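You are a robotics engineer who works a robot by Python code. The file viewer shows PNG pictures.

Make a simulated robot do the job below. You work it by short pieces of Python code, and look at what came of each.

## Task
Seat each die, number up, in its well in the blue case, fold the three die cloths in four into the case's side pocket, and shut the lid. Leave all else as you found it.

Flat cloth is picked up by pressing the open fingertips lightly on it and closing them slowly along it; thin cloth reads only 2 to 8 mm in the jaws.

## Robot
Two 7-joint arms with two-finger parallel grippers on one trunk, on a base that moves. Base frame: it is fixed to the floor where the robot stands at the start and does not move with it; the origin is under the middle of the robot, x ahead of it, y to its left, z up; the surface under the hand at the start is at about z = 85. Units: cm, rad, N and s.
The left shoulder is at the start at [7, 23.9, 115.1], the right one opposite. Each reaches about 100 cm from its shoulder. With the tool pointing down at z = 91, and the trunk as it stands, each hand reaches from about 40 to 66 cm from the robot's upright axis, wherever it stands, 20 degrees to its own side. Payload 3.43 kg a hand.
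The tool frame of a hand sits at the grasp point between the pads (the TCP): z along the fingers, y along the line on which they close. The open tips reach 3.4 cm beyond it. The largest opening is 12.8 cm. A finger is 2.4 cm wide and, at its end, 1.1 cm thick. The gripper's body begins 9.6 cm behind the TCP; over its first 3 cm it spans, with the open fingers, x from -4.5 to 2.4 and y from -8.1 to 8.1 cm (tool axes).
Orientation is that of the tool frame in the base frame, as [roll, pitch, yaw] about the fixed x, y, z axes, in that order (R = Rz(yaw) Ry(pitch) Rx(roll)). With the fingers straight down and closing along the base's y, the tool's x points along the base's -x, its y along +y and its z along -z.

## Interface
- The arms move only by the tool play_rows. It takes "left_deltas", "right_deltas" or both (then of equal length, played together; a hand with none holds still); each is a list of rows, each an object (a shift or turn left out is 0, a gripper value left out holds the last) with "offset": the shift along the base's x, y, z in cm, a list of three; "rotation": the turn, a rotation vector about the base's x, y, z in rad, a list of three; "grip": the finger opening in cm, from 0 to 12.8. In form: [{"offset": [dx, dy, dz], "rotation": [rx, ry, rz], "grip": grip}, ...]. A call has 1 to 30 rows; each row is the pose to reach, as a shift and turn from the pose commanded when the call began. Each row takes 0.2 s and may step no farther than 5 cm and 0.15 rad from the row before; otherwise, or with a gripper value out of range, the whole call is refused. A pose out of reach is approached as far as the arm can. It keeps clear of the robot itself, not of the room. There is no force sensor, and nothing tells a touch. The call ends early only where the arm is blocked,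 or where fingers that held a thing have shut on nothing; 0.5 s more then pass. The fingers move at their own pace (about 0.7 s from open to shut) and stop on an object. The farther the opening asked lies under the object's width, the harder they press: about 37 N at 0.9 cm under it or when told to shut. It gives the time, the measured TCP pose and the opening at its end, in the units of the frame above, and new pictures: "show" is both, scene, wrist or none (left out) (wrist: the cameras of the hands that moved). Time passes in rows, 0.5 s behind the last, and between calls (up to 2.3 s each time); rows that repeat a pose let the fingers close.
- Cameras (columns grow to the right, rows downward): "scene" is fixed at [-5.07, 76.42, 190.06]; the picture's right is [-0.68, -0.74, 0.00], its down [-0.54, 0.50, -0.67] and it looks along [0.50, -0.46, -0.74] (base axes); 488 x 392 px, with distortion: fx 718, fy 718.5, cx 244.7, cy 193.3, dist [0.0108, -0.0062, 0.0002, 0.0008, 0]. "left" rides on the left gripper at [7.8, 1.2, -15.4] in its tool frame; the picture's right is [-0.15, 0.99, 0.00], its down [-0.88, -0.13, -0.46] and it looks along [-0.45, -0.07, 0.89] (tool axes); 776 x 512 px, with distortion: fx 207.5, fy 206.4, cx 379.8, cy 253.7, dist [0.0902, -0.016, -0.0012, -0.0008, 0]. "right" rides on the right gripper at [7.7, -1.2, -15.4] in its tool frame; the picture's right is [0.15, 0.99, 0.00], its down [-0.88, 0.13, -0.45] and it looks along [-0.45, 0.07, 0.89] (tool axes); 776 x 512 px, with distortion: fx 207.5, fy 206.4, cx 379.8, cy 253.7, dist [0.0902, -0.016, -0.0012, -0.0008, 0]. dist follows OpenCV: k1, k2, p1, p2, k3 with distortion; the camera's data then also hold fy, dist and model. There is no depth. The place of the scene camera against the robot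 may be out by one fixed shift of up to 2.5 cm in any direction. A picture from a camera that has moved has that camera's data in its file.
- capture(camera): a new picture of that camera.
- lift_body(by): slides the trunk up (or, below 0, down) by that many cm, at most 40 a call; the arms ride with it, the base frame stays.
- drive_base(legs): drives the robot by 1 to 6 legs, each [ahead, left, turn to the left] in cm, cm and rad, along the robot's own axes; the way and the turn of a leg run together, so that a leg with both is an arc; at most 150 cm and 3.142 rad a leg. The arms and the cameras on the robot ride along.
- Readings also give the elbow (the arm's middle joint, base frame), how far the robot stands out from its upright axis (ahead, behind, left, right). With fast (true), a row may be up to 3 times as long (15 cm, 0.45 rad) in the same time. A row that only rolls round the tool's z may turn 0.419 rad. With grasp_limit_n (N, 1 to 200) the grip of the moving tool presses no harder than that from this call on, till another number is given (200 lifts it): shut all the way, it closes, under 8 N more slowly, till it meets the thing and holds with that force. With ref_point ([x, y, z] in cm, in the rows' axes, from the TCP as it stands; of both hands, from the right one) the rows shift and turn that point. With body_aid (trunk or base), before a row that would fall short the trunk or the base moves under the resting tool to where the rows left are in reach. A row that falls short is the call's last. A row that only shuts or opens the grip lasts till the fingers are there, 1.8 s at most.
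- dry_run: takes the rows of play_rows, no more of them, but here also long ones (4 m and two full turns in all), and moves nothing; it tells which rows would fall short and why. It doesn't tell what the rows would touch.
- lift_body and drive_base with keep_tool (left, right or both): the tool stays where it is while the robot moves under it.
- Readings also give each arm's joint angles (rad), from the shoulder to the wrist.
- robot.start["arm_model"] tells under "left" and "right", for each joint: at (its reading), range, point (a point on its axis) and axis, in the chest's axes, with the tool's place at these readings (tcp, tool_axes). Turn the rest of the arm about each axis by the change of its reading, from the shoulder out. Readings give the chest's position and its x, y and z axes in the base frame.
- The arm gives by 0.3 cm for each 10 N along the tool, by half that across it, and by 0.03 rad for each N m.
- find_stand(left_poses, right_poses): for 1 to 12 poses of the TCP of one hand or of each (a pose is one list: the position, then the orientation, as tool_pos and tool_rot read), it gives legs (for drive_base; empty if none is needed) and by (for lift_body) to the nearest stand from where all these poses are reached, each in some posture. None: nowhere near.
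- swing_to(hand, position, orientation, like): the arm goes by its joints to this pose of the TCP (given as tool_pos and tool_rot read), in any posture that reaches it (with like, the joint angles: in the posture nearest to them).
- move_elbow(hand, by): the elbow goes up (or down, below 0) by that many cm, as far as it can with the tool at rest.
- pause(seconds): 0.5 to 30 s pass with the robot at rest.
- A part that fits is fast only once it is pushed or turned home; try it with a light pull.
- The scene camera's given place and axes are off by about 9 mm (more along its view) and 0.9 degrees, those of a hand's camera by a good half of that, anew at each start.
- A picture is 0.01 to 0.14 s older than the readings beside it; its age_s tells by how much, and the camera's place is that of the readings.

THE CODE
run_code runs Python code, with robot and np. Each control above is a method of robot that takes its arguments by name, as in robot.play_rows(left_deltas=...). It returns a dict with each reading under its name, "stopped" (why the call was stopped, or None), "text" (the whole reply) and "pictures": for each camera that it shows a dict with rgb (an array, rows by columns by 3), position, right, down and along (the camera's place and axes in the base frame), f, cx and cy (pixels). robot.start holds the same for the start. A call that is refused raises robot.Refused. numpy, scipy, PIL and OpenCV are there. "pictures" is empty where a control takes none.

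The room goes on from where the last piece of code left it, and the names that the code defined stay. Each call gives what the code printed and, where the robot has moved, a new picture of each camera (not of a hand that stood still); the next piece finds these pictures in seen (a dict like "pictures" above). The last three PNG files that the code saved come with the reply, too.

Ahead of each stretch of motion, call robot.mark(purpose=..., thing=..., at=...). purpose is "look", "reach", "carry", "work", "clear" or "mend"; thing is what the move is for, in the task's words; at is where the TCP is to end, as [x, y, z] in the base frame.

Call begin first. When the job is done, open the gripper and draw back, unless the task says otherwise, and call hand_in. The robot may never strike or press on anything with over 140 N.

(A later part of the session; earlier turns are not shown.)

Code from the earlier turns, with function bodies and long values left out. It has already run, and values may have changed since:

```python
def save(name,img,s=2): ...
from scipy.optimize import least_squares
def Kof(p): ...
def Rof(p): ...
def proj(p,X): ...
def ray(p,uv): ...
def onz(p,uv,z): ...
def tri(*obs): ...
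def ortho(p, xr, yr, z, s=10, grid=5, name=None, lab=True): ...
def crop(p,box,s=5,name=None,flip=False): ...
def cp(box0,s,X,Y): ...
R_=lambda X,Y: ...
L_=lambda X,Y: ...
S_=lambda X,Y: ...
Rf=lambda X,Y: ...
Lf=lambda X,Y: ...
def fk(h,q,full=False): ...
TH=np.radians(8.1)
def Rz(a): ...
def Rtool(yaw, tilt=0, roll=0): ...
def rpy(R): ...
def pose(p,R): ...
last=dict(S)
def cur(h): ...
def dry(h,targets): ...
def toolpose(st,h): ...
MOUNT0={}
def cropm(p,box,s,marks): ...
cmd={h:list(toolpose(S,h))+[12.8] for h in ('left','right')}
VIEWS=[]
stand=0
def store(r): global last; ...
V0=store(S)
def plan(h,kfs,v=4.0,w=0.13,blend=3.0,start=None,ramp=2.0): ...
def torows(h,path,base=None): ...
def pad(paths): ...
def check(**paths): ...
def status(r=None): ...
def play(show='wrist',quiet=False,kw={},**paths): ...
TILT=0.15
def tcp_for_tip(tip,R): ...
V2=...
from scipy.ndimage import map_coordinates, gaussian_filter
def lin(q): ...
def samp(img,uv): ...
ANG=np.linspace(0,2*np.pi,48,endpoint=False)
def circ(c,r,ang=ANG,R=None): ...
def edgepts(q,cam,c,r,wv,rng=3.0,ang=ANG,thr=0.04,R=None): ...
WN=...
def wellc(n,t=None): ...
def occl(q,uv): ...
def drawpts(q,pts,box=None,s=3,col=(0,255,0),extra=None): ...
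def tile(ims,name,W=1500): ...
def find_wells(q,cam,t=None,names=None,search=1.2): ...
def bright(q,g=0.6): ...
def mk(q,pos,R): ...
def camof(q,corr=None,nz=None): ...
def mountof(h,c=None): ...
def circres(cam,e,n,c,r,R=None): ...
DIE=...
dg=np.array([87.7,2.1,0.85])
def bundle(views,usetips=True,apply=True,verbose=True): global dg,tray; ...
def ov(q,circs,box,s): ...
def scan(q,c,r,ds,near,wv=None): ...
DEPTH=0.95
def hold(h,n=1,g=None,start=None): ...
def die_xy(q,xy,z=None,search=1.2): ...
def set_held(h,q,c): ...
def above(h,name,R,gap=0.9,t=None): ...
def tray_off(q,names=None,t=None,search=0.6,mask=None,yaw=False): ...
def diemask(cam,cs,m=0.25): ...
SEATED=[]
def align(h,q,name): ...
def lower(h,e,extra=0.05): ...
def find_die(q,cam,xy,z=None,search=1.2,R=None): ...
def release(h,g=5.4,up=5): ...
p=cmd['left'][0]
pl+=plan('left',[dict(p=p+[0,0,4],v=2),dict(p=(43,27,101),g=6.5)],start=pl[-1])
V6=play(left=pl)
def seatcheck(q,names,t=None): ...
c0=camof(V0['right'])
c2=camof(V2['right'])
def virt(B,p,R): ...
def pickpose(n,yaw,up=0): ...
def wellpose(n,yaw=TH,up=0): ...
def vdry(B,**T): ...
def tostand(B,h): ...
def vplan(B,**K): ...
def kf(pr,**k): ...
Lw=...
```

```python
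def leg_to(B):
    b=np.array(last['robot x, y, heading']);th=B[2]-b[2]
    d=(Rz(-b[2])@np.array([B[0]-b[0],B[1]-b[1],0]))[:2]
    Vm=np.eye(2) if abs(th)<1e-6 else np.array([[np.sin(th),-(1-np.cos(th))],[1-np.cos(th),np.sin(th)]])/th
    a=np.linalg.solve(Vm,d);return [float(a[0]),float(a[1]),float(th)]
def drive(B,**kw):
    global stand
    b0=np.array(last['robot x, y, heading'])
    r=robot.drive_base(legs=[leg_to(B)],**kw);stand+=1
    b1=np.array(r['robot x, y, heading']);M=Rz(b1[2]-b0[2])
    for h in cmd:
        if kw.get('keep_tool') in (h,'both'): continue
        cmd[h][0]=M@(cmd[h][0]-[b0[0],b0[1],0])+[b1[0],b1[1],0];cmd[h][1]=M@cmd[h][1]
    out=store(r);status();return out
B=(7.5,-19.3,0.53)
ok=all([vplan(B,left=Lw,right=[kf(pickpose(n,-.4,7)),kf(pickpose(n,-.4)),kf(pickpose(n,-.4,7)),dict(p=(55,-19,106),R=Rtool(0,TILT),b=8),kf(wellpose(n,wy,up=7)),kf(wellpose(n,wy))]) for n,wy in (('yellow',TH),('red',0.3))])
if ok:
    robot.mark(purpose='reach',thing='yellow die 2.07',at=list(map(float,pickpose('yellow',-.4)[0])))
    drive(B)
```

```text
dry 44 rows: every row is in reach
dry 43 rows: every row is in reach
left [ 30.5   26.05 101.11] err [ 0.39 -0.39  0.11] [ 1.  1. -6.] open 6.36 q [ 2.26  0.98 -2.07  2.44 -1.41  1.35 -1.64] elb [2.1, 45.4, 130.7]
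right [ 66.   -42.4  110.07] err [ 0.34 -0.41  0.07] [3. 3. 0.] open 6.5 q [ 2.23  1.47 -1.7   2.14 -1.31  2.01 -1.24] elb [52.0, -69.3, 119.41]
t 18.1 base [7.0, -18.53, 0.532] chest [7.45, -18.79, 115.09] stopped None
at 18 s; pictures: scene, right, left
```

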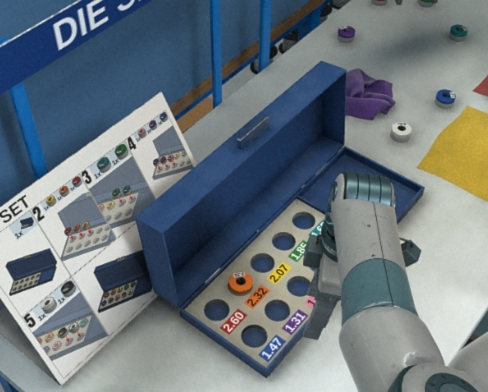

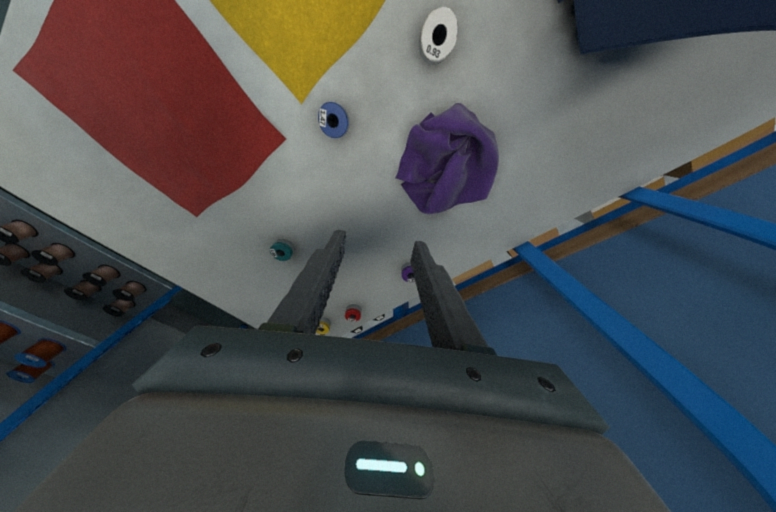

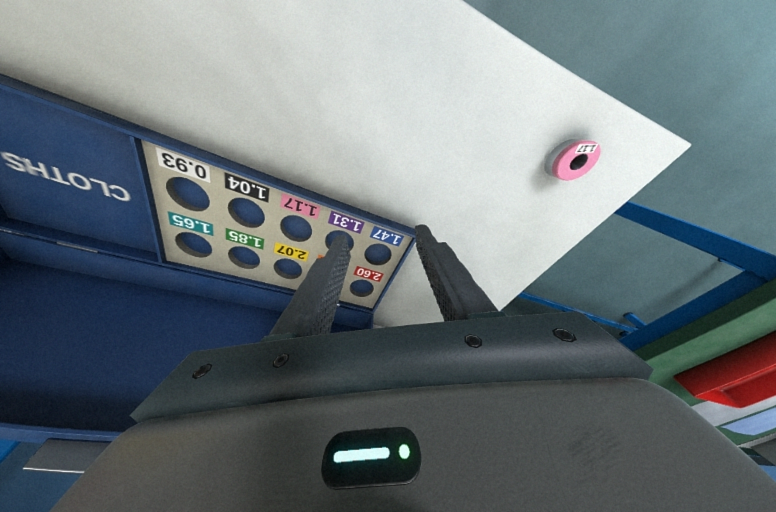

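```python
def cap(h):
    r=robot.capture(camera=h)
    return store(r)[h]
def tcp_from_cam(q):
    t,Rm=MOUNT0[q['h']];R=Rof(q).T@Rm
    return q['position']-R@t,R
def adopt(h):
    q=dict(seen[h]);q.update(h=h,stand=stand,tcp=toolpose(last,h),open=last[h+'_opening'],cmd=(cmd[h][0].copy(),cmd[h][1].copy()),id=len(VIEWS));VIEWS.append(q);return q
V7={h:adopt(h) for h in ('left','right')}
def resync(V):
    for h in ('left','right'):
        p,R=tcp_from_cam(V[h]);print(h,p,toolpose(last,h)[0]);cmd[h][0]=p;cmd[h][1]=R
resync(V7)
q=V7['left'];cam=camof(q)
t1,W=tray_off(q,[n for n in WN if n not in SEATED],search=1.5,mask=diemask(cam,[wellc('orange')+[0,0,1.3]]),yaw=True)
DIE['pink']=onz(cam,(578,162),dg[0])[:2]
ims=[drawpts(q,[v[0] for v in W.values()],s=4)]
d=die_xy(q,DIE['pink']);DIE['pink']=d['xy'];ims.append(d['img'])
for n in ('white','blue','teal','red'):
    print(n,DIE[n]);d=die_xy(V7['right'],DIE[n],search=1.5);ims.append(d['img'])
tile(ims,'a.png')
ortho(camof(V7['right']),(40,105),(-95,10),85,12,name='b.png');
```

```text
left [ 30.38  26.04 101.1 ] [ 30.5   26.05 101.11]
right [ 66.04 -42.4  110.06] [ 66.   -42.4  110.07]
 tray shift [-0.102, 0.066, 0.001] med 0.06 {'red': 48, 'yellow': 34, 'green': 48, 'teal': 48, 'blue': 48, 'purple': 22, 'pink': 48, 'black': 48, 'white': 48} free [-0.086, 0.061, 0.001, -0.022]
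 die [15.18 44.57  0.87] z 87.35 med res 0.23 n 24 25 free z [15.02 45.13  0.89 86.74]
white [ 54.12 -27.72]
 die [ 54.13 -27.79   0.84] z 87.35 med res 0.10 n 24 26 free z [ 54.13 -27.79   0.84  87.35]
blue [ 54.22 -43.94]
 die [ 54.25 -44.01   0.84] z 87.35 med res 0.21 n 23 25 free z [ 54.3  -43.9    0.83  87.85]
teal [ 67.3  -67.53]
 die [ 67.3  -67.54   0.83] z 87.35 med res 0.17 n 24 23 free z [ 67.26 -67.43   0.83  87.48]
red [ 91.   -65.37]
 die [ 90.99 -65.42   0.84] z 87.35 med res 0.19 n 24 18 free z [ 92.46 -66.65   0.88  85.78]
at 18 s; pictures: a.png, b.png
```

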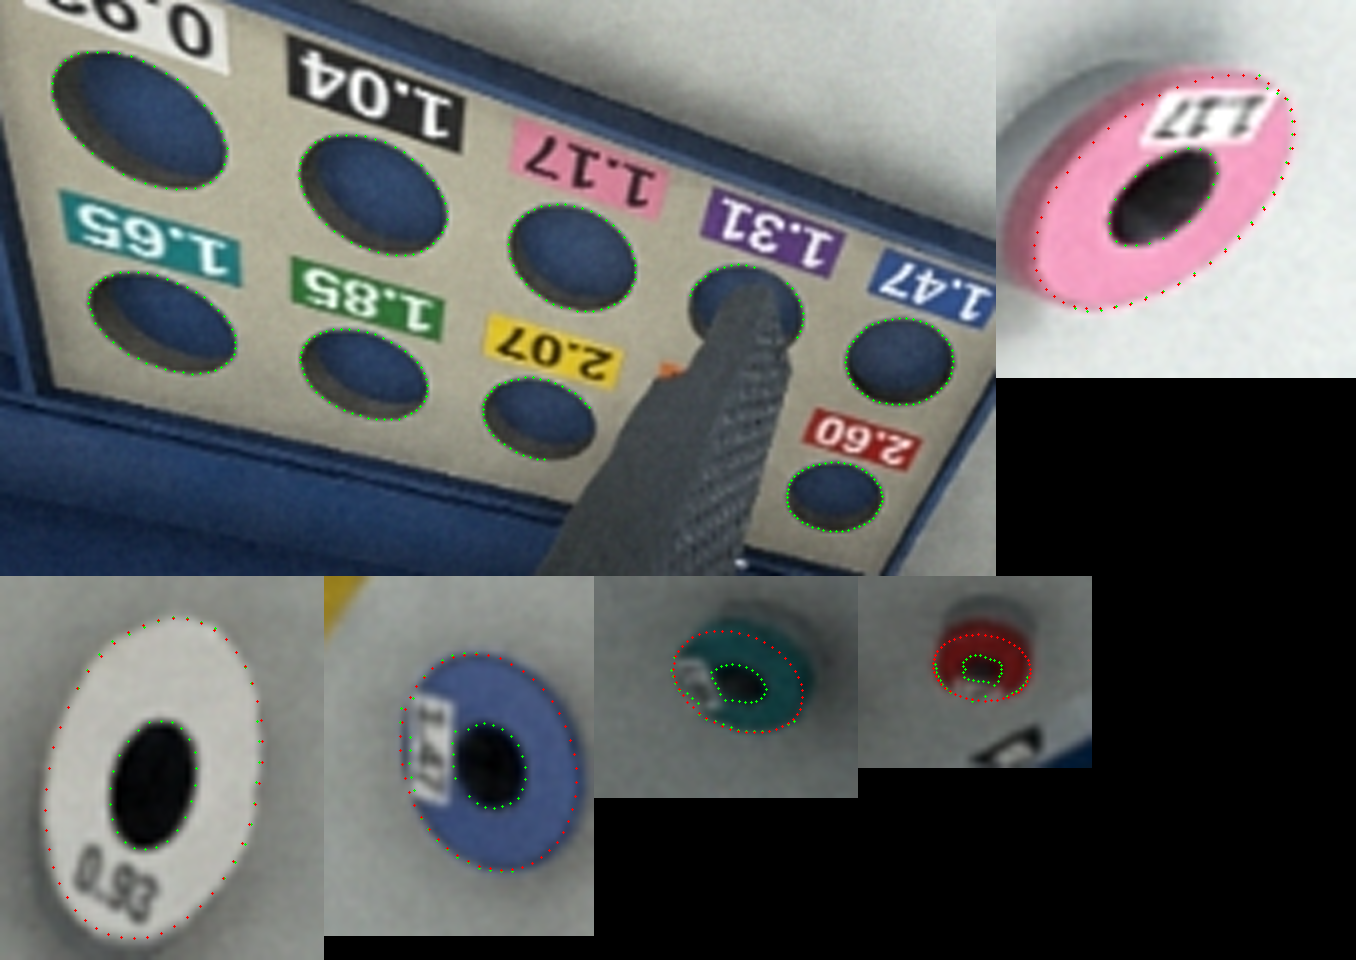

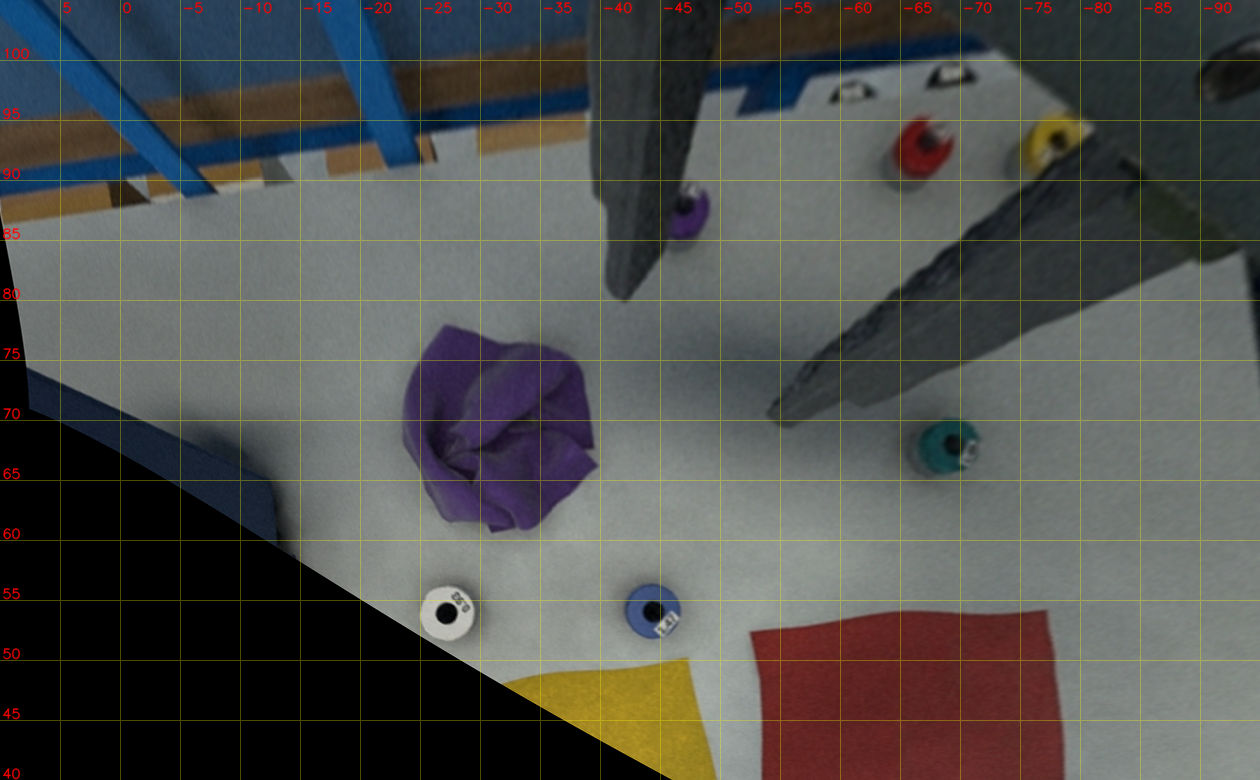

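```python
tray=t1.copy()
YAW={'yellow':-.4,'red':-.35,'green':-.45,'teal':-.4,'purple':-.1,'pink':0.8}
pl=plan('left',[kf(pickpose('pink',YAW['pink'],8),g=6.5)])
pr=plan('right',[kf(pickpose('yellow',YAW['yellow'],6.5),g=6.2)])
nxt=plan('right',[kf(pickpose('yellow',YAW['yellow']))],start=pr[-1])
nl=plan('left',[kf(pickpose('pink',YAW['pink']))],start=pl[-1])
if check(left=pl+nl,right=pr+nxt):
    V=play(left=pl,right=pr)
    ims=[]
    for n in ('yellow','red','green'):
        print(n,DIE[n]);d=die_xy(V['right'],DIE[n]);DIE[n]=d['xy'];ims.append(d['img'])
    print(DIE['pink']);d=die_xy(V['left'],DIE['pink']);DIE['pink']=d['xy'];ims.append(d['img'])
    tile(ims,'a.png')
```

```text
dry 17 rows: every row is in reach
left [14.91 44.2  97.77] err [ 0.09 -0.01  0.01] [-3.  0. -6.] open 6.36 q [ 2.34  1.67 -2.09  2.29 -1.57  1.71 -2.25] elb [-20.6, 42.4, 112.9]
right [ 90.28 -75.37  96.23] err [-0.1  -0.01 -0.03] [0. 2. 2.] open 6.22 q [ 1.96  1.45 -1.9   0.85 -1.62  1.5  -2.82] elb [53.6, -68.2, 117.3]
t 21.4 base [7.0, -18.53, 0.532] chest [7.36, -18.8, 115.11] stopped None
yellow [ 90.85 -75.55]
 die [ 91.1  -75.63   0.85] z 87.35 med res 0.12 n 24 25 free z [ 91.26 -75.68   0.86  87.04]
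red [ 91.   -65.37]
 die [ 91.02 -65.41   0.85] z 87.35 med res 0.18 n 22 21 free z [ 91.24 -65.24   0.85  86.92]
green [ 82.29 -74.19]
 die [ 82.23 -74.06   0.86] z 87.35 med res 0.26 n 24 21 free z [ 82.18 -74.     0.84  87.81]
[15.18 44.57]
 die [15.19 44.6   0.86] z 87.35 med res 0.12 n 24 25 free z [15.05 44.48  0.85 87.74]
at 21 s; pictures: scene, right, left, a.png
```

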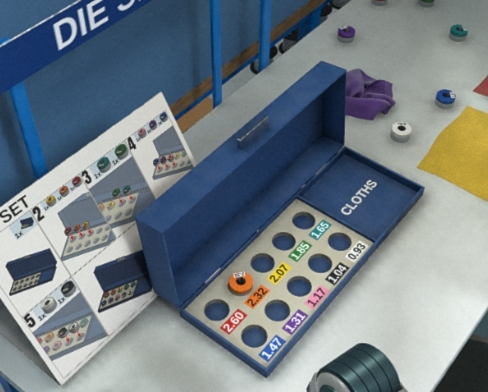

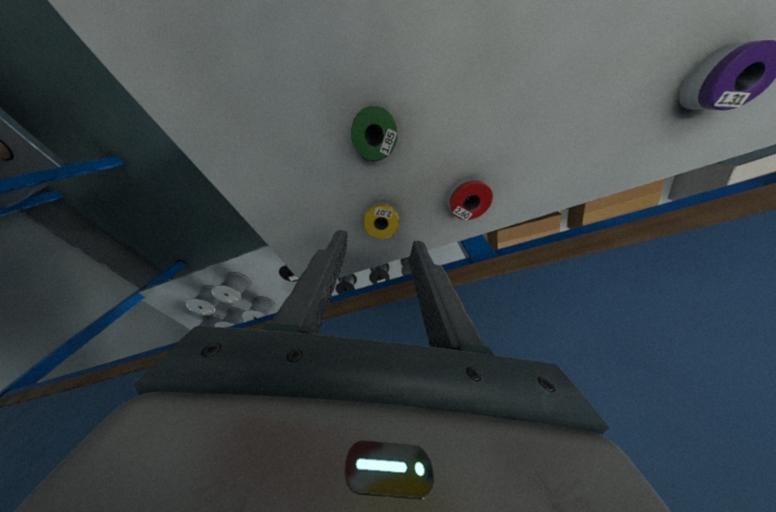

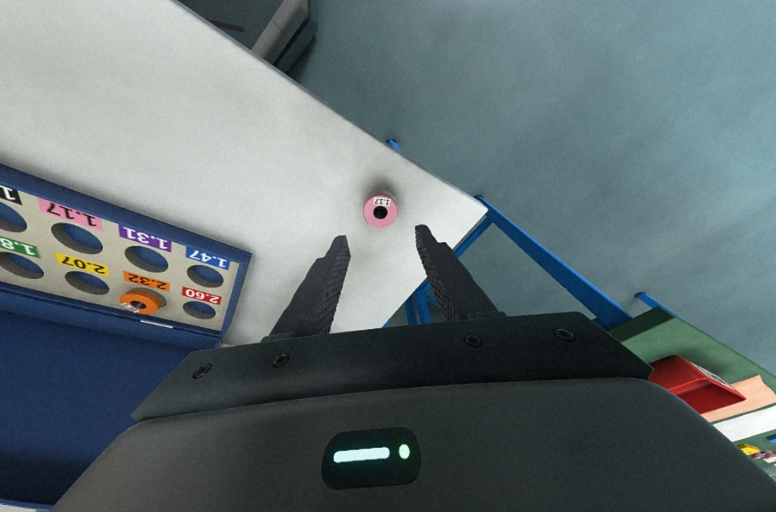

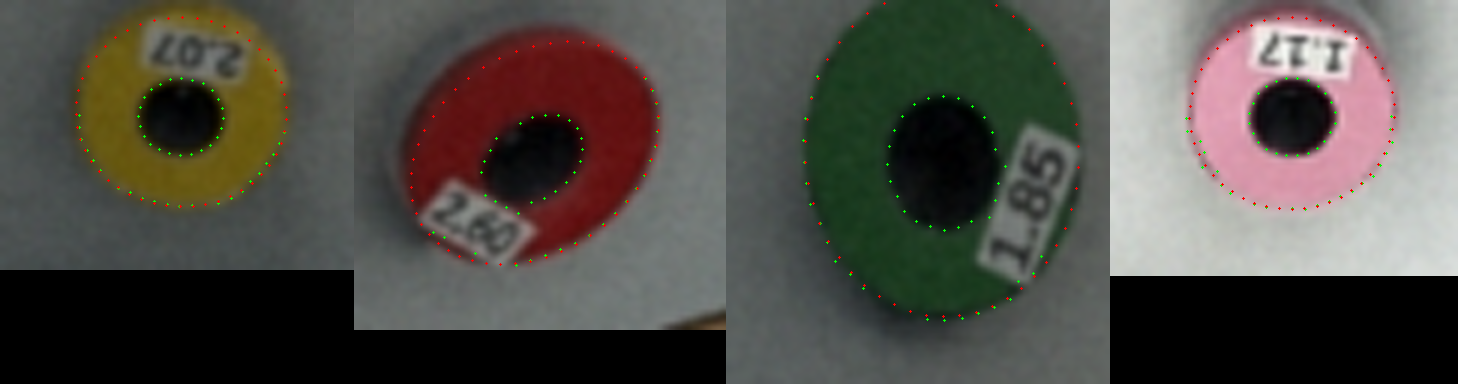

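```python
def grasp(h,n,yaw,label):
    pg,R=pickpose(n,yaw)
    pl=plan(h,[dict(p=pg+[0,0,2.5],R=R,g=5.9,v=3),dict(p=pg,v=1.5)])
    pl+=hold(h,1,start=pl[-1])+hold(h,3,g=3.4,start=pl[-1])
    robot.mark(purpose='reach',thing=label,at=list(map(float,pg)))
    V=play(quiet=True,**{h:pl})
    print('grasp',n,'open',last[h+'_opening'],'err',tcp_from_cam(V[h])[0]-cmd[h][0])
    assert 3.9<last[h+'_opening']<4.5
    d=die_xy(V[h],DIE[n],search=.5);set_held(h,V[h],d['c'])
    return V[h],d
def carry(h,n,wy,via,label,lift=6.5,other=None):
    Rw=Rtool(wy,TILT);pa=above(h,n,Rw);p0=cmd[h][0]
    pl=plan(h,[dict(p=p0+[0,0,lift],v=2.5)]+via+[dict(p=pa+[-1,0,4],R=Rw),dict(p=pa,v=1.5)])
    P={h:pl};P.update(other or {})
    assert check(**P)
    robot.mark(purpose='carry',thing=label,at=list(map(float,pa-[0,0,2])))
    V=play(**P);print('open',last[h+'_opening'])
    return V,align(h,V[h],n)
LAB={'red':'red die 2.60','orange':'orange die 2.32','yellow':'yellow die 2.07','green':'green die 1.85','teal':'teal die 1.65','blue':'blue die 1.47','purple':'purple die 1.31','pink':'pink die 1.17','black':'black die 1.04','white':'white die 0.93'}
VIA=[dict(p=(55,-19,106),R=Rtool(0,TILT),b=8)]
qg,dgr=grasp('right','yellow',YAW['yellow'],LAB['yellow'])
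V,e=carry('right','yellow',TH,VIA,LAB['yellow'])
```

```text
grasp yellow open 4.22 err [-0.07  0.02 -0.02]
 die [ 91.1  -75.67   0.86] z 87.35 med res 0.20 n 24 25 free z [ 91.32 -75.74   0.88  87.06]
 held in tool [-0.16 -0.03  2.46]
dry 34 rows: every row is in reach
left [14.84 44.36 97.68] err [ 0.02  0.15 -0.08] [-3.  0. -6.] open 6.36 q [ 2.41  1.68 -2.14  2.29 -1.57  1.73 -2.24] elb [-20.5, 42.4, 112.6]
right [48.37 19.11 92.35] err [-0.01  0.02 -0.02] [-1.  2.  0.] open 4.22 q [ 1.79 -0.02 -1.81  1.63 -1.5   1.38 -1.12] elb [59.3, -11.3, 123.8]
t 33.2 base [7.0, -18.53, 0.532] chest [7.31, -18.41, 115.0] stopped None
open 4.22
 die [48.95 19.12  0.86] z 89.93 med res 0.10 n 24 25 free z [49.02 19.13  0.86 89.84]
 expected [48.93 19.11 89.93]
 tray shift [0.152, -0.114] med 0.12 {'red': 48, 'yellow': 16, 'green': 42, 'teal': 48, 'blue': 48, 'purple': 48, 'pink': 48, 'black': 48, 'white': 48} free [0.157, -0.115, -0.001, -0.02]
 well [49.06 19.02 86.66] die->well [ 0.11 -0.09 -3.26]
at 33 s; pictures: scene, right, a.png
```

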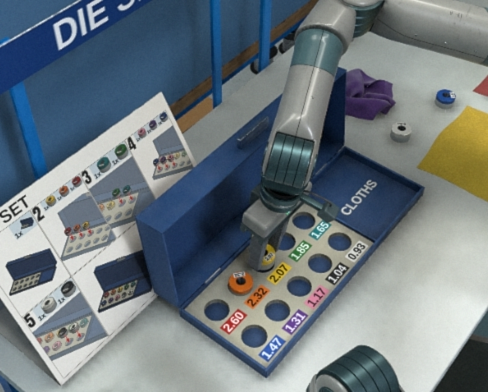

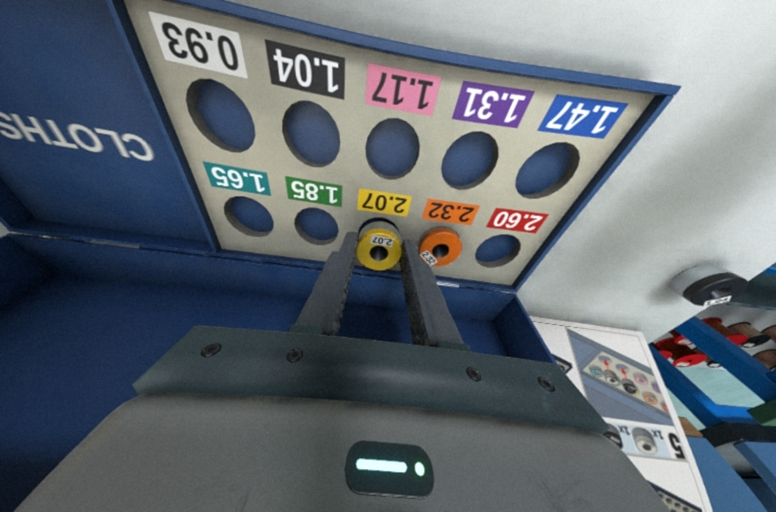

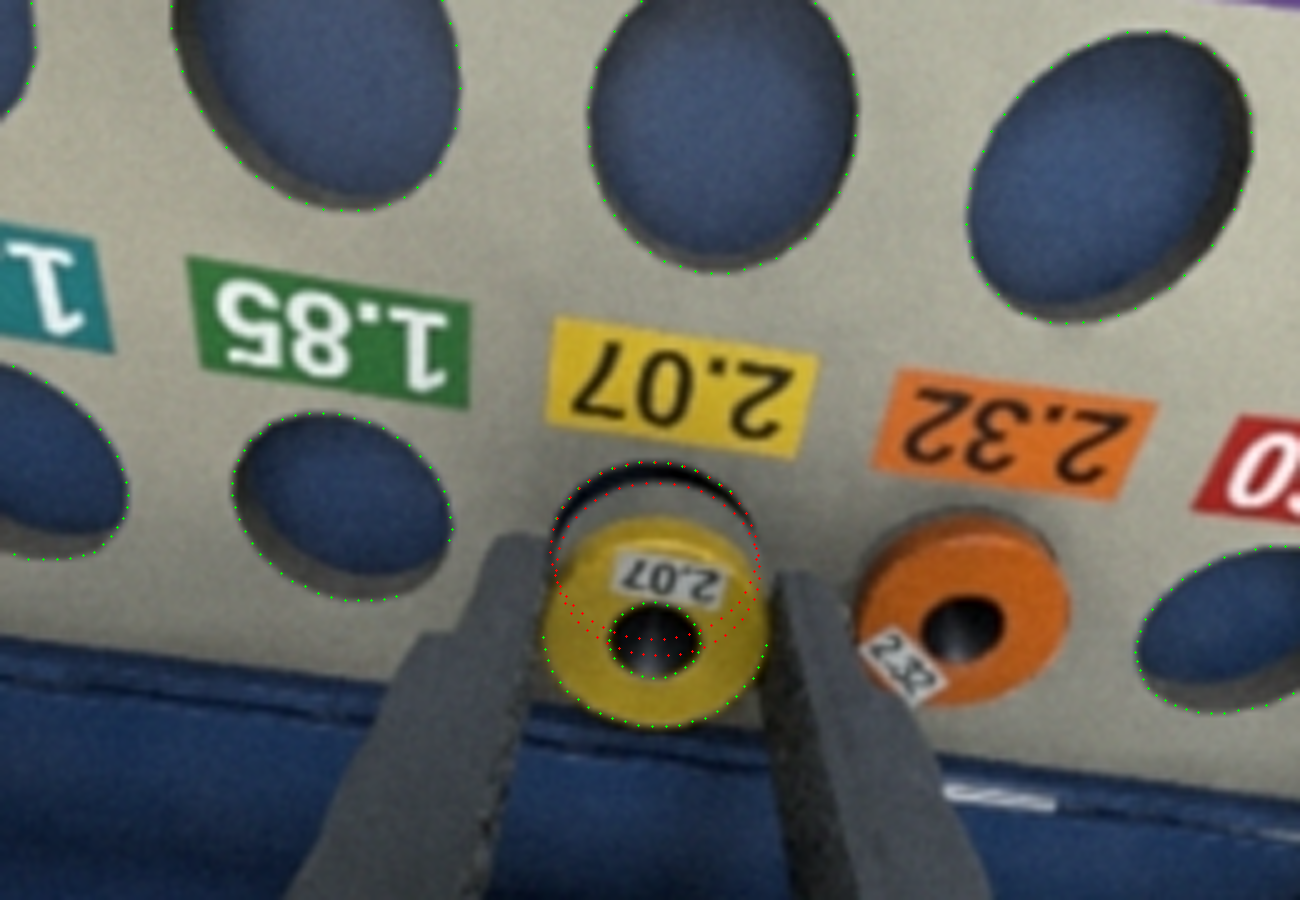

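```python
def seat(h,n,e):
    assert np.linalg.norm(e[:2])<0.45
    z0=tcp_from_cam(VIEWS[-1] if VIEWS[-1]['h']==h else VIEWS[-2])[0]-cmd[h][0]
    V=play(quiet=True,**{h:lower(h,e)})
    print('seat',n,'err before',z0,'after',tcp_from_cam(V[h])[0]-cmd[h][0],'open',last[h+'_opening'])
    e2=align(h,V[h],n)
    ok=abs(e2[2]+1.3)<0.25 and np.linalg.norm(e2[:2])<0.25
    print('seated',ok);assert ok
    return V
def leave(h,n,kfs,other=None,g=5.3):
    p=cmd[h][0]
    robot.mark(purpose='clear',thing=LAB[n],at=list(map(float,p+[0,0,4])))
    pl=hold(h,2,g=g)
    pl+=plan(h,[dict(p=p+[-.3,0,5],v=2)]+kfs,start=pl[-1])
    P={h:pl};P.update(other or {})
    assert check(**P)
    return P
def leave_and_reach(h,n,nxt,via,other=None):
    P=leave(h,n,via+[kf(pickpose(nxt,YAW[nxt],6),g=6.2)],other)
    SEATED.append(n)
    P,_=pad(P)
    k=5
    play(show='none',quiet=True,**{a:b[:k] for a,b in P.items()}) if False else None
    robot.mark(purpose='reach',thing=LAB[nxt],at=list(map(float,pickpose(nxt,YAW[nxt])[0])))
    V=play(**P)
    print(nxt,DIE[nxt]);d=die_xy(V[h],DIE[nxt]);DIE[nxt]=d['xy']
    return V,d
tray[:2]+=[.152,-.114]
V=seat('right','yellow',e)
```

```text
seat yellow err before [-0.05 -0.06 -0.05] after [-0.04 -0.06  0.1 ] open 4.22
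 die [49.05 19.01  0.86] z 88.06 med res 0.18 n 24 25 free z [49.21 19.05  0.87 87.84]
 expected [49.05 19.01 88.06]
 tray shift [0.007, -0.008] med 0.12 {'red': 48, 'green': 37, 'teal': 48, 'blue': 48, 'purple': 48, 'pink': 48, 'black': 48, 'white': 48} free [0.008, -0.008, -0.0, -0.008]
 well [49.07 19.01 86.66] die->well [ 0.01  0.   -1.4 ]
seated True
at 35 s; pictures: scene, right, a.png
```

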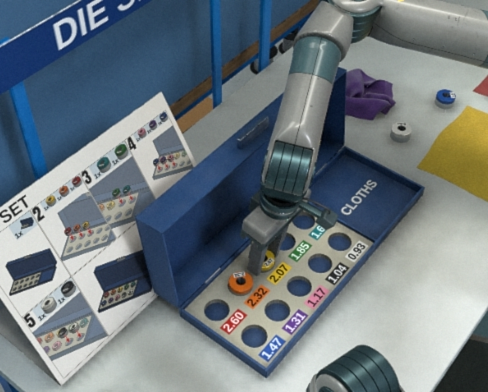

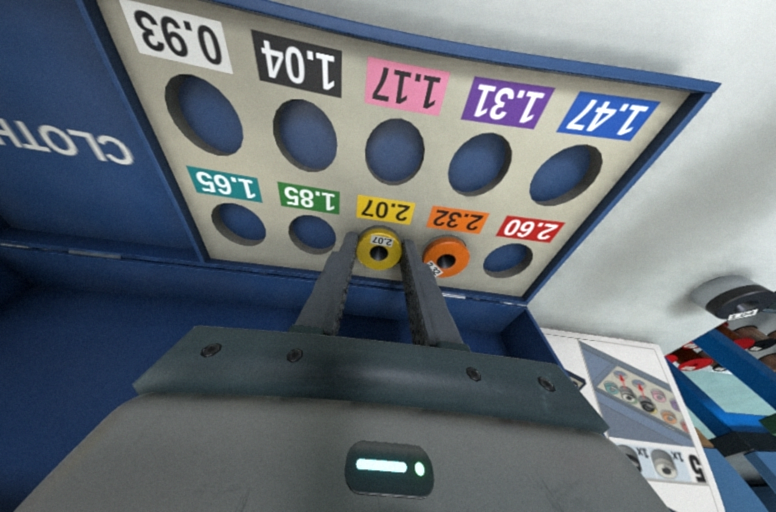

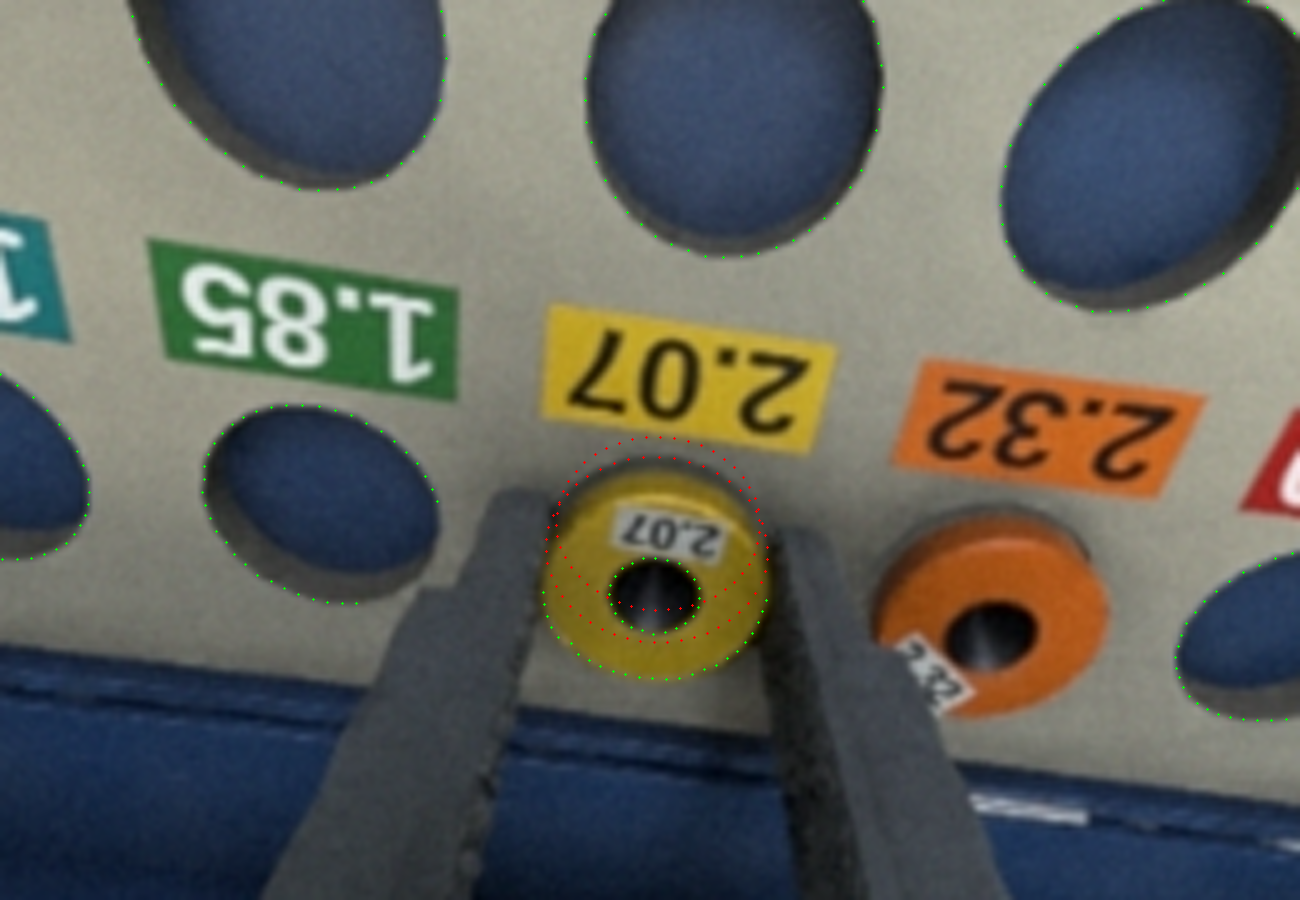

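```python
def lower(h,e,extra=0.0):
    p=cmd[h][0]+[e[0],e[1],0]
    return plan(h,[dict(p=p+[0,0,-0.3],v=.6),dict(p=p+[0,0,e[2]+1.32-extra],v=0.6)],ramp=1,blend=0.1)
def fit(h,kfs,start=None):
    for v in (4.0,4.4,4.85):
        pl=plan(h,kfs,v=v,start=start,w=0.13 if v<4.5 else 0.14)
        if len(pl)<=30: break
    return pl
def letgo(h,n,g=5.3,to=(-.8,0,6)):
    p=cmd[h][0]
    robot.mark(purpose='clear',thing=LAB[n],at=list(map(float,p+to)))
    pl=hold(h,2,g=g);pl+=plan(h,[dict(p=p+[0,0,2.5],v=2),dict(p=p+to,v=3)],start=pl[-1],ramp=1)
    V=play(quiet=True,**{h:pl});SEATED.append(n)
    return seatcheck(V[h],[n])
def reach(h,n,via,other=None,up=6):
    P={h:fit(h,via+[kf(pickpose(n,YAW[n],up),g=6.2)])};P.update(other or {})
    assert check(**P)
    robot.mark(purpose='reach',thing=LAB[n],at=list(map(float,pickpose(n,YAW[n])[0])))
    V=play(**P)
    print(n,DIE[n]);d=die_xy(V[h],DIE[n]);assert np.linalg.norm(d['xy']-DIE[n])<1.0;DIE[n]=d['xy']
    return V,d
def carry(h,n,wy,via,label=None,lift=6.5,other=None):
    Rw=Rtool(wy,TILT);pa=above(h,n,Rw);p0=cmd[h][0]
    pl=fit(h,[dict(p=p0+[0,0,lift],v=3)]+via+[dict(p=pa+[-1,0,4],R=Rw),dict(p=pa,v=2)])
    P={h:pl};P.update(other or {})
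    assert check(**P)
    robot.mark(purpose='carry',thing=LAB[n],at=list(map(float,pa-[0,0,2])))
    V=play(**P);print('open',last[h+'_opening'])
    return V,align(h,V[h],n)
ims=letgo('right','yellow')
V,d=reach('right','red',VIA);ims.append(d['img'])
qg,d=grasp('right','red',YAW['red'],LAB['red']);ims.append(d['img'])
tile(ims,'b.png')
V,e=carry('right','red',0.3,VIA)
```

```text
die [49.06 19.03  0.84] z 87.96 med res 0.16 n 24 25 free z [49.23 19.07  0.86 87.68]
yellow off [0.   0.01]
dry 27 rows: every row is in reach
left [14.9  44.21 97.76] err [ 0.08  0.   -0.  ] [-3.  0. -6.] open 6.36 q [ 2.42  1.68 -2.16  2.29 -1.58  1.72 -2.25] elb [-20.5, 42.4, 112.6]
right [ 90.5  -65.29  95.76] err [-0.04 -0.06 -0.  ] [-4. -1.  1.] open 6.22 q [ 1.95  1.45 -1.9   1.15 -1.63  1.5  -2.57] elb [53.5, -68.3, 117.2]
t 43.0 base [7.0, -18.53, 0.532] chest [7.36, -18.78, 115.16] stopped None
red [ 91.02 -65.41]
 die [ 91.   -65.41   0.85] z 87.35 med res 0.18 n 22 23 free z [ 90.97 -65.4    0.85  87.41]
grasp red open 4.2 err [-0.09 -0.05  0.02]
 die [ 91.   -65.51   0.85] z 87.35 med res 0.25 n 23 23 free z [ 91.04 -65.52   0.86  87.3 ]
 held in tool [-0.17 -0.09  2.47]
dry 29 rows: every row is in reach
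left [14.84 44.37 97.67] err [ 0.02  0.16 -0.09] [-3.  0. -6.] open 6.36 q [ 2.45  1.68 -2.17  2.3  -1.57  1.73 -2.24] elb [-20.4, 42.5, 112.4]
right [46.59 31.84 92.34] err [-0.05  0.02 -0.03] [-4.  2.  0.] open 4.2 q [ 1.73 -0.31 -1.79  1.1  -1.46  1.41 -1.51] elb [51.1, -2.1, 120.7]
t 52.4 base [7.0, -18.53, 0.532] chest [7.28, -18.35, 115.02] stopped None
open 4.2
 die [47.14 31.91  0.85] z 89.89 med res 0.27 n 22 23 free z [47.39 32.02  0.88 89.53]
 expected [47.12 31.9  89.89]
 tray shift [0.004, 0.014] med 0.12 {'red': 16, 'green': 48, 'teal': 48, 'blue': 48, 'purple': 48, 'pink': 48, 'black': 36, 'white': 16} free [0.006, 0.01, -0.0, -0.007]
 well [47.19 31.91 86.66] die->well [ 0.04 -0.01 -3.22]
at 52 s; pictures: scene, right, b.png, a.png
```

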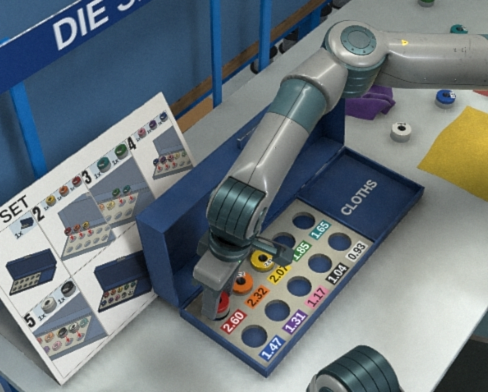

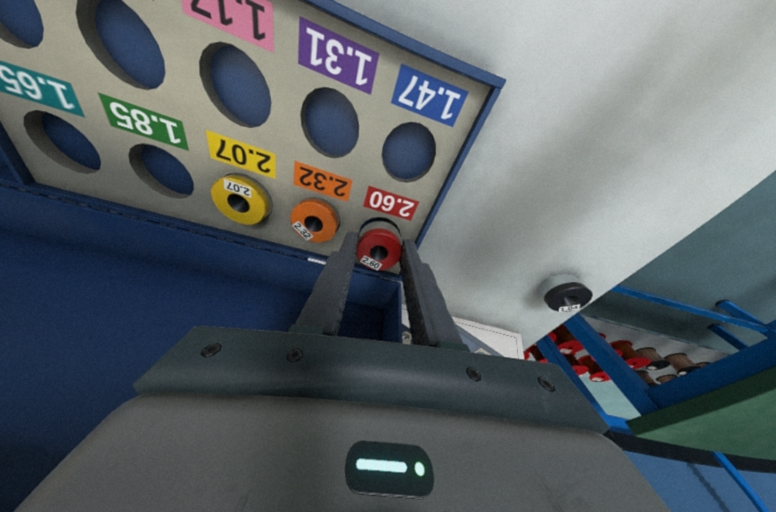

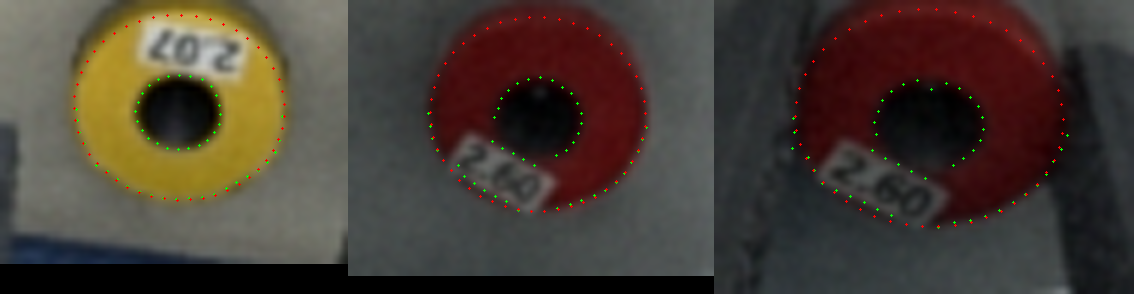

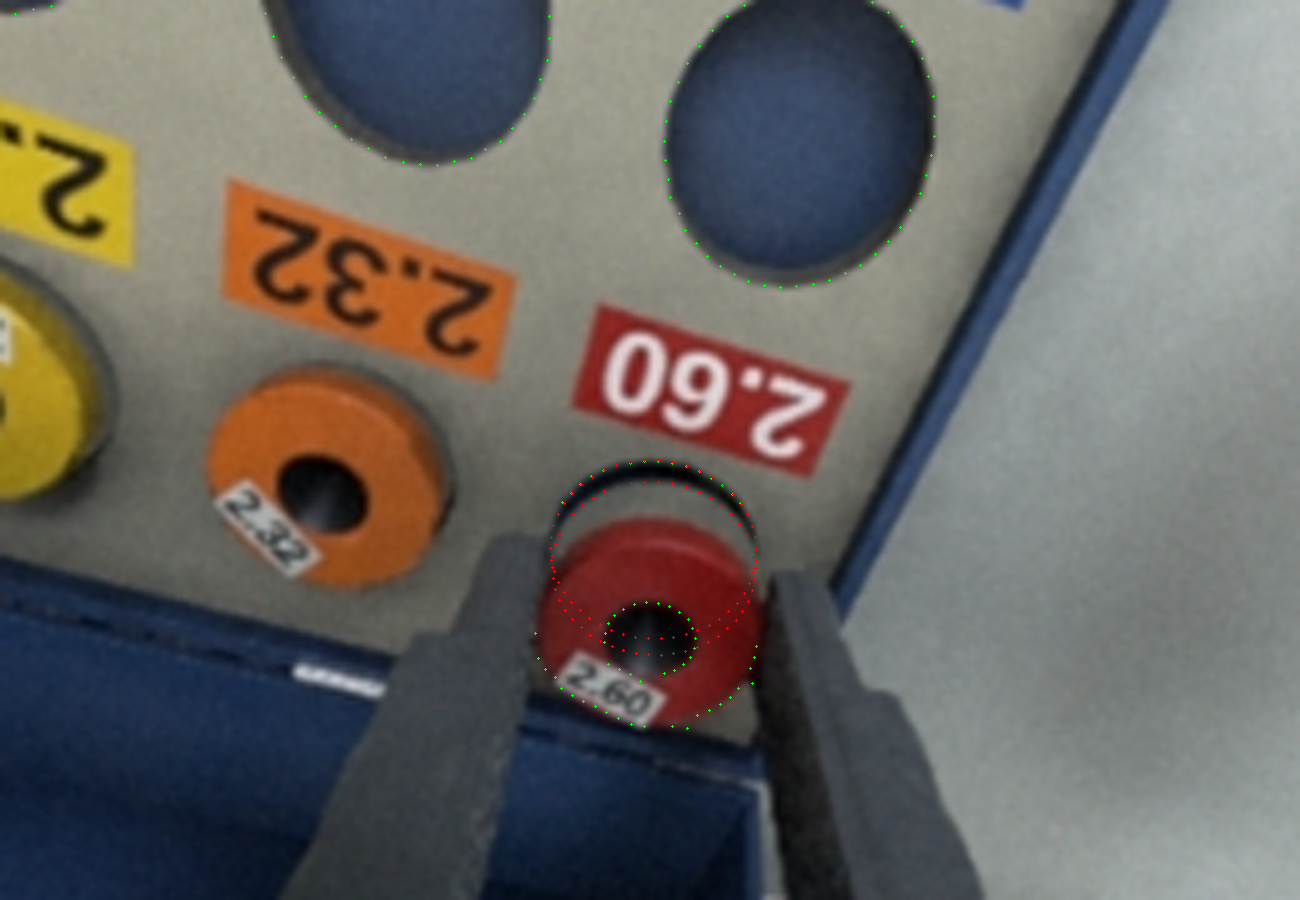

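```python
V=seat('right','red',e)
ims=letgo('right','red',g=4.8)
V,d=reach('right','teal',VIA);ims.append(d['img'])
qg,d=grasp('right','teal',YAW['teal'],LAB['teal']);ims.append(d['img'])
tile(ims,'b.png')
V,e=carry('right','teal',TH,VIA)
```

```text
seat red err before [-0.09 -0.08 -0.05] after [-0.09 -0.09  0.02] open 4.2
 die [47.19 31.87  0.86] z 88.06 med res 0.27 n 22 21 free z [47.39 31.96  0.88 87.75]
 expected [47.18 31.88 88.06]
 tray shift [-0.009, 0.006] med 0.13 {'green': 48, 'teal': 34, 'blue': 42, 'purple': 43, 'pink': 39, 'black': 25} free [-0.01, 0.008, -0.001, 0.004]
 well [47.17 31.9  86.66] die->well [-0.02  0.03 -1.39]
seated True
 die [47.22 31.9   0.85] z 87.96 med res 0.16 n 24 24 free z [47.16 31.88  0.84 88.07]
red off [0.04 0.01]
dry 28 rows: every row is in reach
left [14.9  44.24 97.74] err [ 0.08  0.03 -0.02] [-3.  0. -6.] open 6.36 q [ 2.44  1.68 -2.18  2.29 -1.58  1.72 -2.25] elb [-20.4, 42.5, 112.6]
right [ 66.86 -67.31  95.8 ] err [0.02 0.03 0.04] [-4. -0. -0.] open 6.0 q [ 1.83  2.01 -1.59  1.96 -1.71  1.71 -2.29] elb [32.9, -78.0, 111.3]
t 62.6 base [7.0, -18.53, 0.532] chest [7.25, -18.81, 115.25] stopped None
teal [ 67.3  -67.53]
 die [ 67.33 -67.42   0.85] z 87.35 med res 0.16 n 24 25 free z [ 67.22 -67.39   0.84  87.55]
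grasp teal open 4.2 err [-0.02  0.    0.01]
 die [ 67.32 -67.43   0.85] z 87.35 med res 0.28 n 20 22 free z [ 67.62 -67.52   0.88  86.96]
 held in tool [-0.14 -0.01  2.46]
dry 26 rows: every row is in reach
left [14.84 44.36 97.68] err [ 0.02  0.15 -0.08] [-3.  0. -6.] open 6.36 q [ 2.44  1.68 -2.18  2.29 -1.58  1.73 -2.24] elb [-20.5, 42.4, 112.39]
right [50.42  6.11 92.37] err [-0.01  0.02 -0.  ] [-1. -4. -6.] open 4.2 q [ 1.64  0.28 -1.63  2.03 -1.66  1.59 -1.  ] elb [65.9, -22.4, 118.0]
t 71.2 base [7.0, -18.53, 0.532] chest [7.33, -18.47, 115.12] stopped None
open 4.2
 die [50.96  6.07  0.87] z 89.93 med res 0.17 n 22 22 free z [51.13  6.12  0.88 89.7 ]
 expected [50.92  6.09 89.93]
 tray shift [-0.013, -0.04] med 0.16 {'green': 37, 'teal': 19, 'blue': 48, 'purple': 48, 'pink': 48, 'black': 48, 'white': 48} free [-0.011, -0.013, -0.0, -0.044]
 well [50.92  6.11 86.66] die->well [-0.03  0.04 -3.27]
at 71 s; pictures: scene, right, b.png, a.png
```

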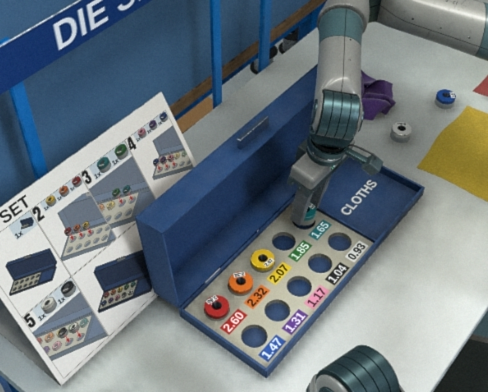

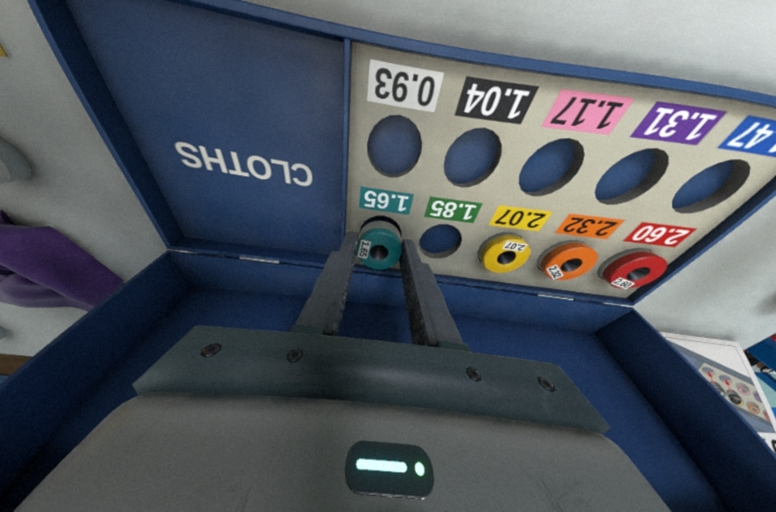

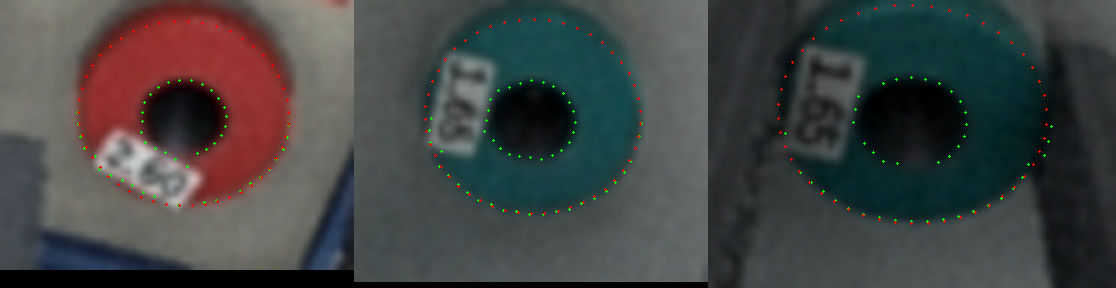

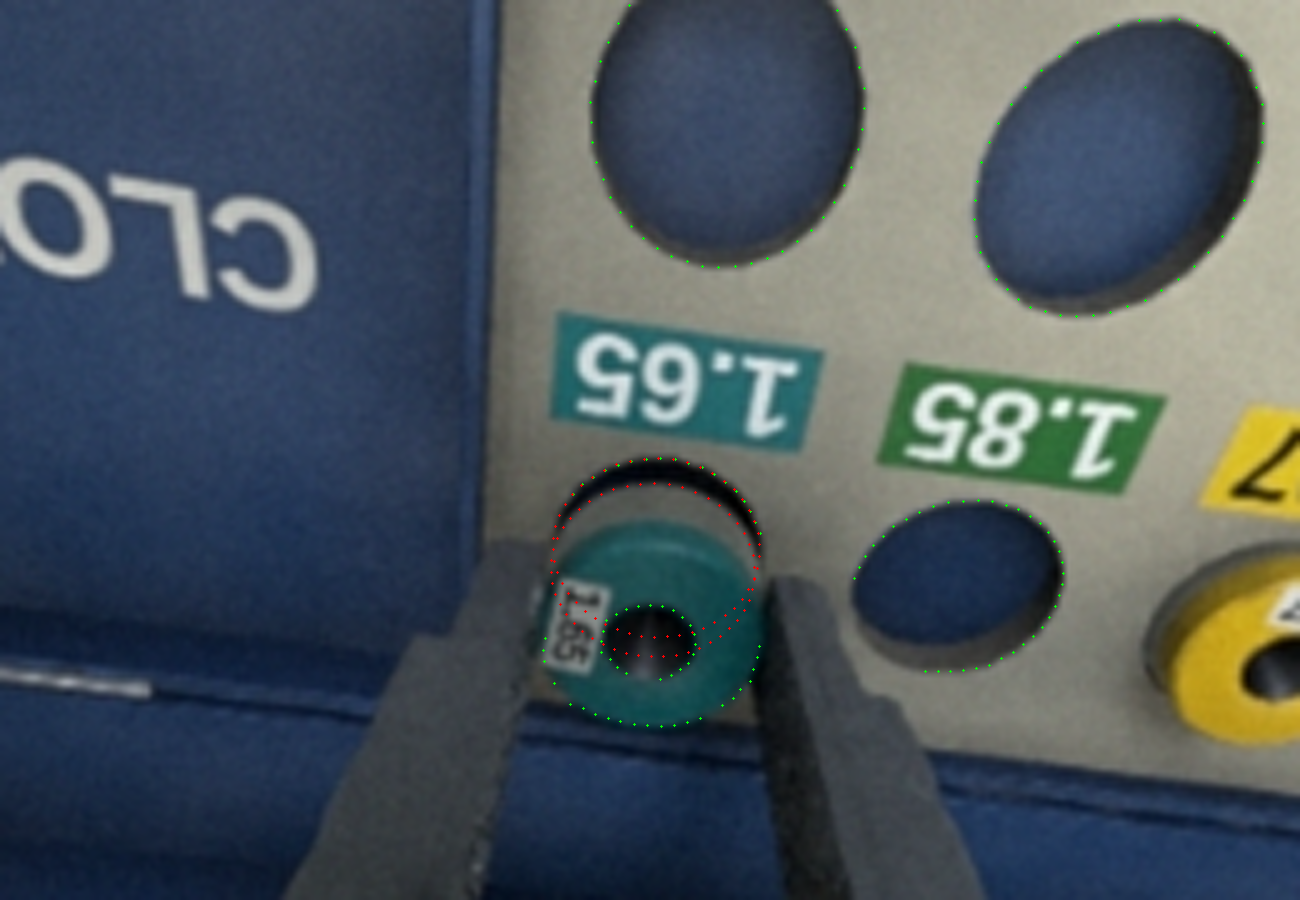

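```python
V=seat('right','teal',e)
ims=letgo('right','teal',g=4.8)
r=robot.move_elbow(hand='right',by=10);store(r);status()
V,d=reach('right','green',VIA);ims.append(d['img'])
qg,d=grasp('right','green',YAW['green'],LAB['green']);ims.append(d['img'])
tile(ims,'b.png');status()
```

```text
seat teal err before [-0.04 -0.07 -0.02] after [-0.1  -0.1   0.05] open 4.2
 die [50.85  6.07  0.88] z 88.05 med res 0.24 n 22 23 free z [51.11  6.14  0.89 87.71]
 expected [50.83  6.09 88.05]
 tray shift [-0.033, -0.026] med 0.18 {'green': 34, 'blue': 31, 'purple': 39, 'pink': 44, 'black': 47, 'white': 48} free [-0.025, 0.007, -0.0, -0.058]
 well [50.9   6.13 86.66] die->well [ 0.06  0.06 -1.39]
seated True
 die [50.94  6.1   0.85] z 87.96 med res 0.16 n 24 25 free z [50.79  6.07  0.84 88.21]
teal off [ 0.   -0.05]
left [14.78 44.36 97.66] err [-0.04  0.15 -0.1 ] [-4. -1. -6.] open 6.36 q [ 2.44  1.68 -2.17  2.29 -1.58  1.73 -2.24] elb [-20.5, 42.4, 112.4]
right [49.51  6.12 96.47] err [-0.09 -0.01  0.04] [-1. -4. -2.] open 4.8 q [ 1.97  0.23 -1.88  2.04 -1.44  1.3  -1.01] elb [62.7, -21.9, 130.8]
t 75.9 base [7.0, -18.53, 0.532] chest [7.25, -18.47, 115.06] stopped None
dry 25 rows: every row is in reach
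left [14.91 44.21 97.76] err [ 0.09  0.   -0.  ] [-3.  0. -6.] open 6.36 q [ 2.44  1.68 -2.18  2.29 -1.58  1.73 -2.25] elb [-20.4, 42.5, 112.5]
right [ 81.77 -73.81  95.83] err [0.   0.03 0.07] [ 1. -2.  4.] open 6.0 q [ 2.28  1.72 -2.    1.33 -1.82  1.68 -2.57] elb [45.3, -73.8, 111.8]
t 82.1 base [7.0, -18.53, 0.532] chest [7.32, -18.81, 115.15] stopped None
green [ 82.23 -74.06]
 die [ 82.18 -74.02   0.85] z 87.35 med res 0.17 n 23 23 free z [ 82.18 -74.02   0.85  87.35]
grasp green open 4.2 err [-0.02  0.03  0.02]
 die [ 82.17 -74.     0.84] z 87.35 med res 0.16 n 18 20 free z [ 82.37 -74.08   0.86  87.09]
 held in tool [-0.13  0.01  2.46]
left [14.91 44.21 97.77] err [0.09 0.   0.01] [-3.  0. -6.] open 6.36 q [ 2.44  1.68 -2.18  2.29 -1.58  1.73 -2.25] elb [-20.4, 42.5, 112.5]
right [ 81.68 -73.75  89.79] err [-0.04  0.05  0.03] [ 1. -2.  4.] open 4.2 q [ 2.25  1.75 -2.13  1.34 -1.79  1.53 -2.55] elb [44.6, -74.1, 110.9]
t 84.8 base [7.0, -18.53, 0.532] chest [7.31, -18.81, 115.14] stopped None
at 85 s; pictures: scene, right, a.png, b.png
```

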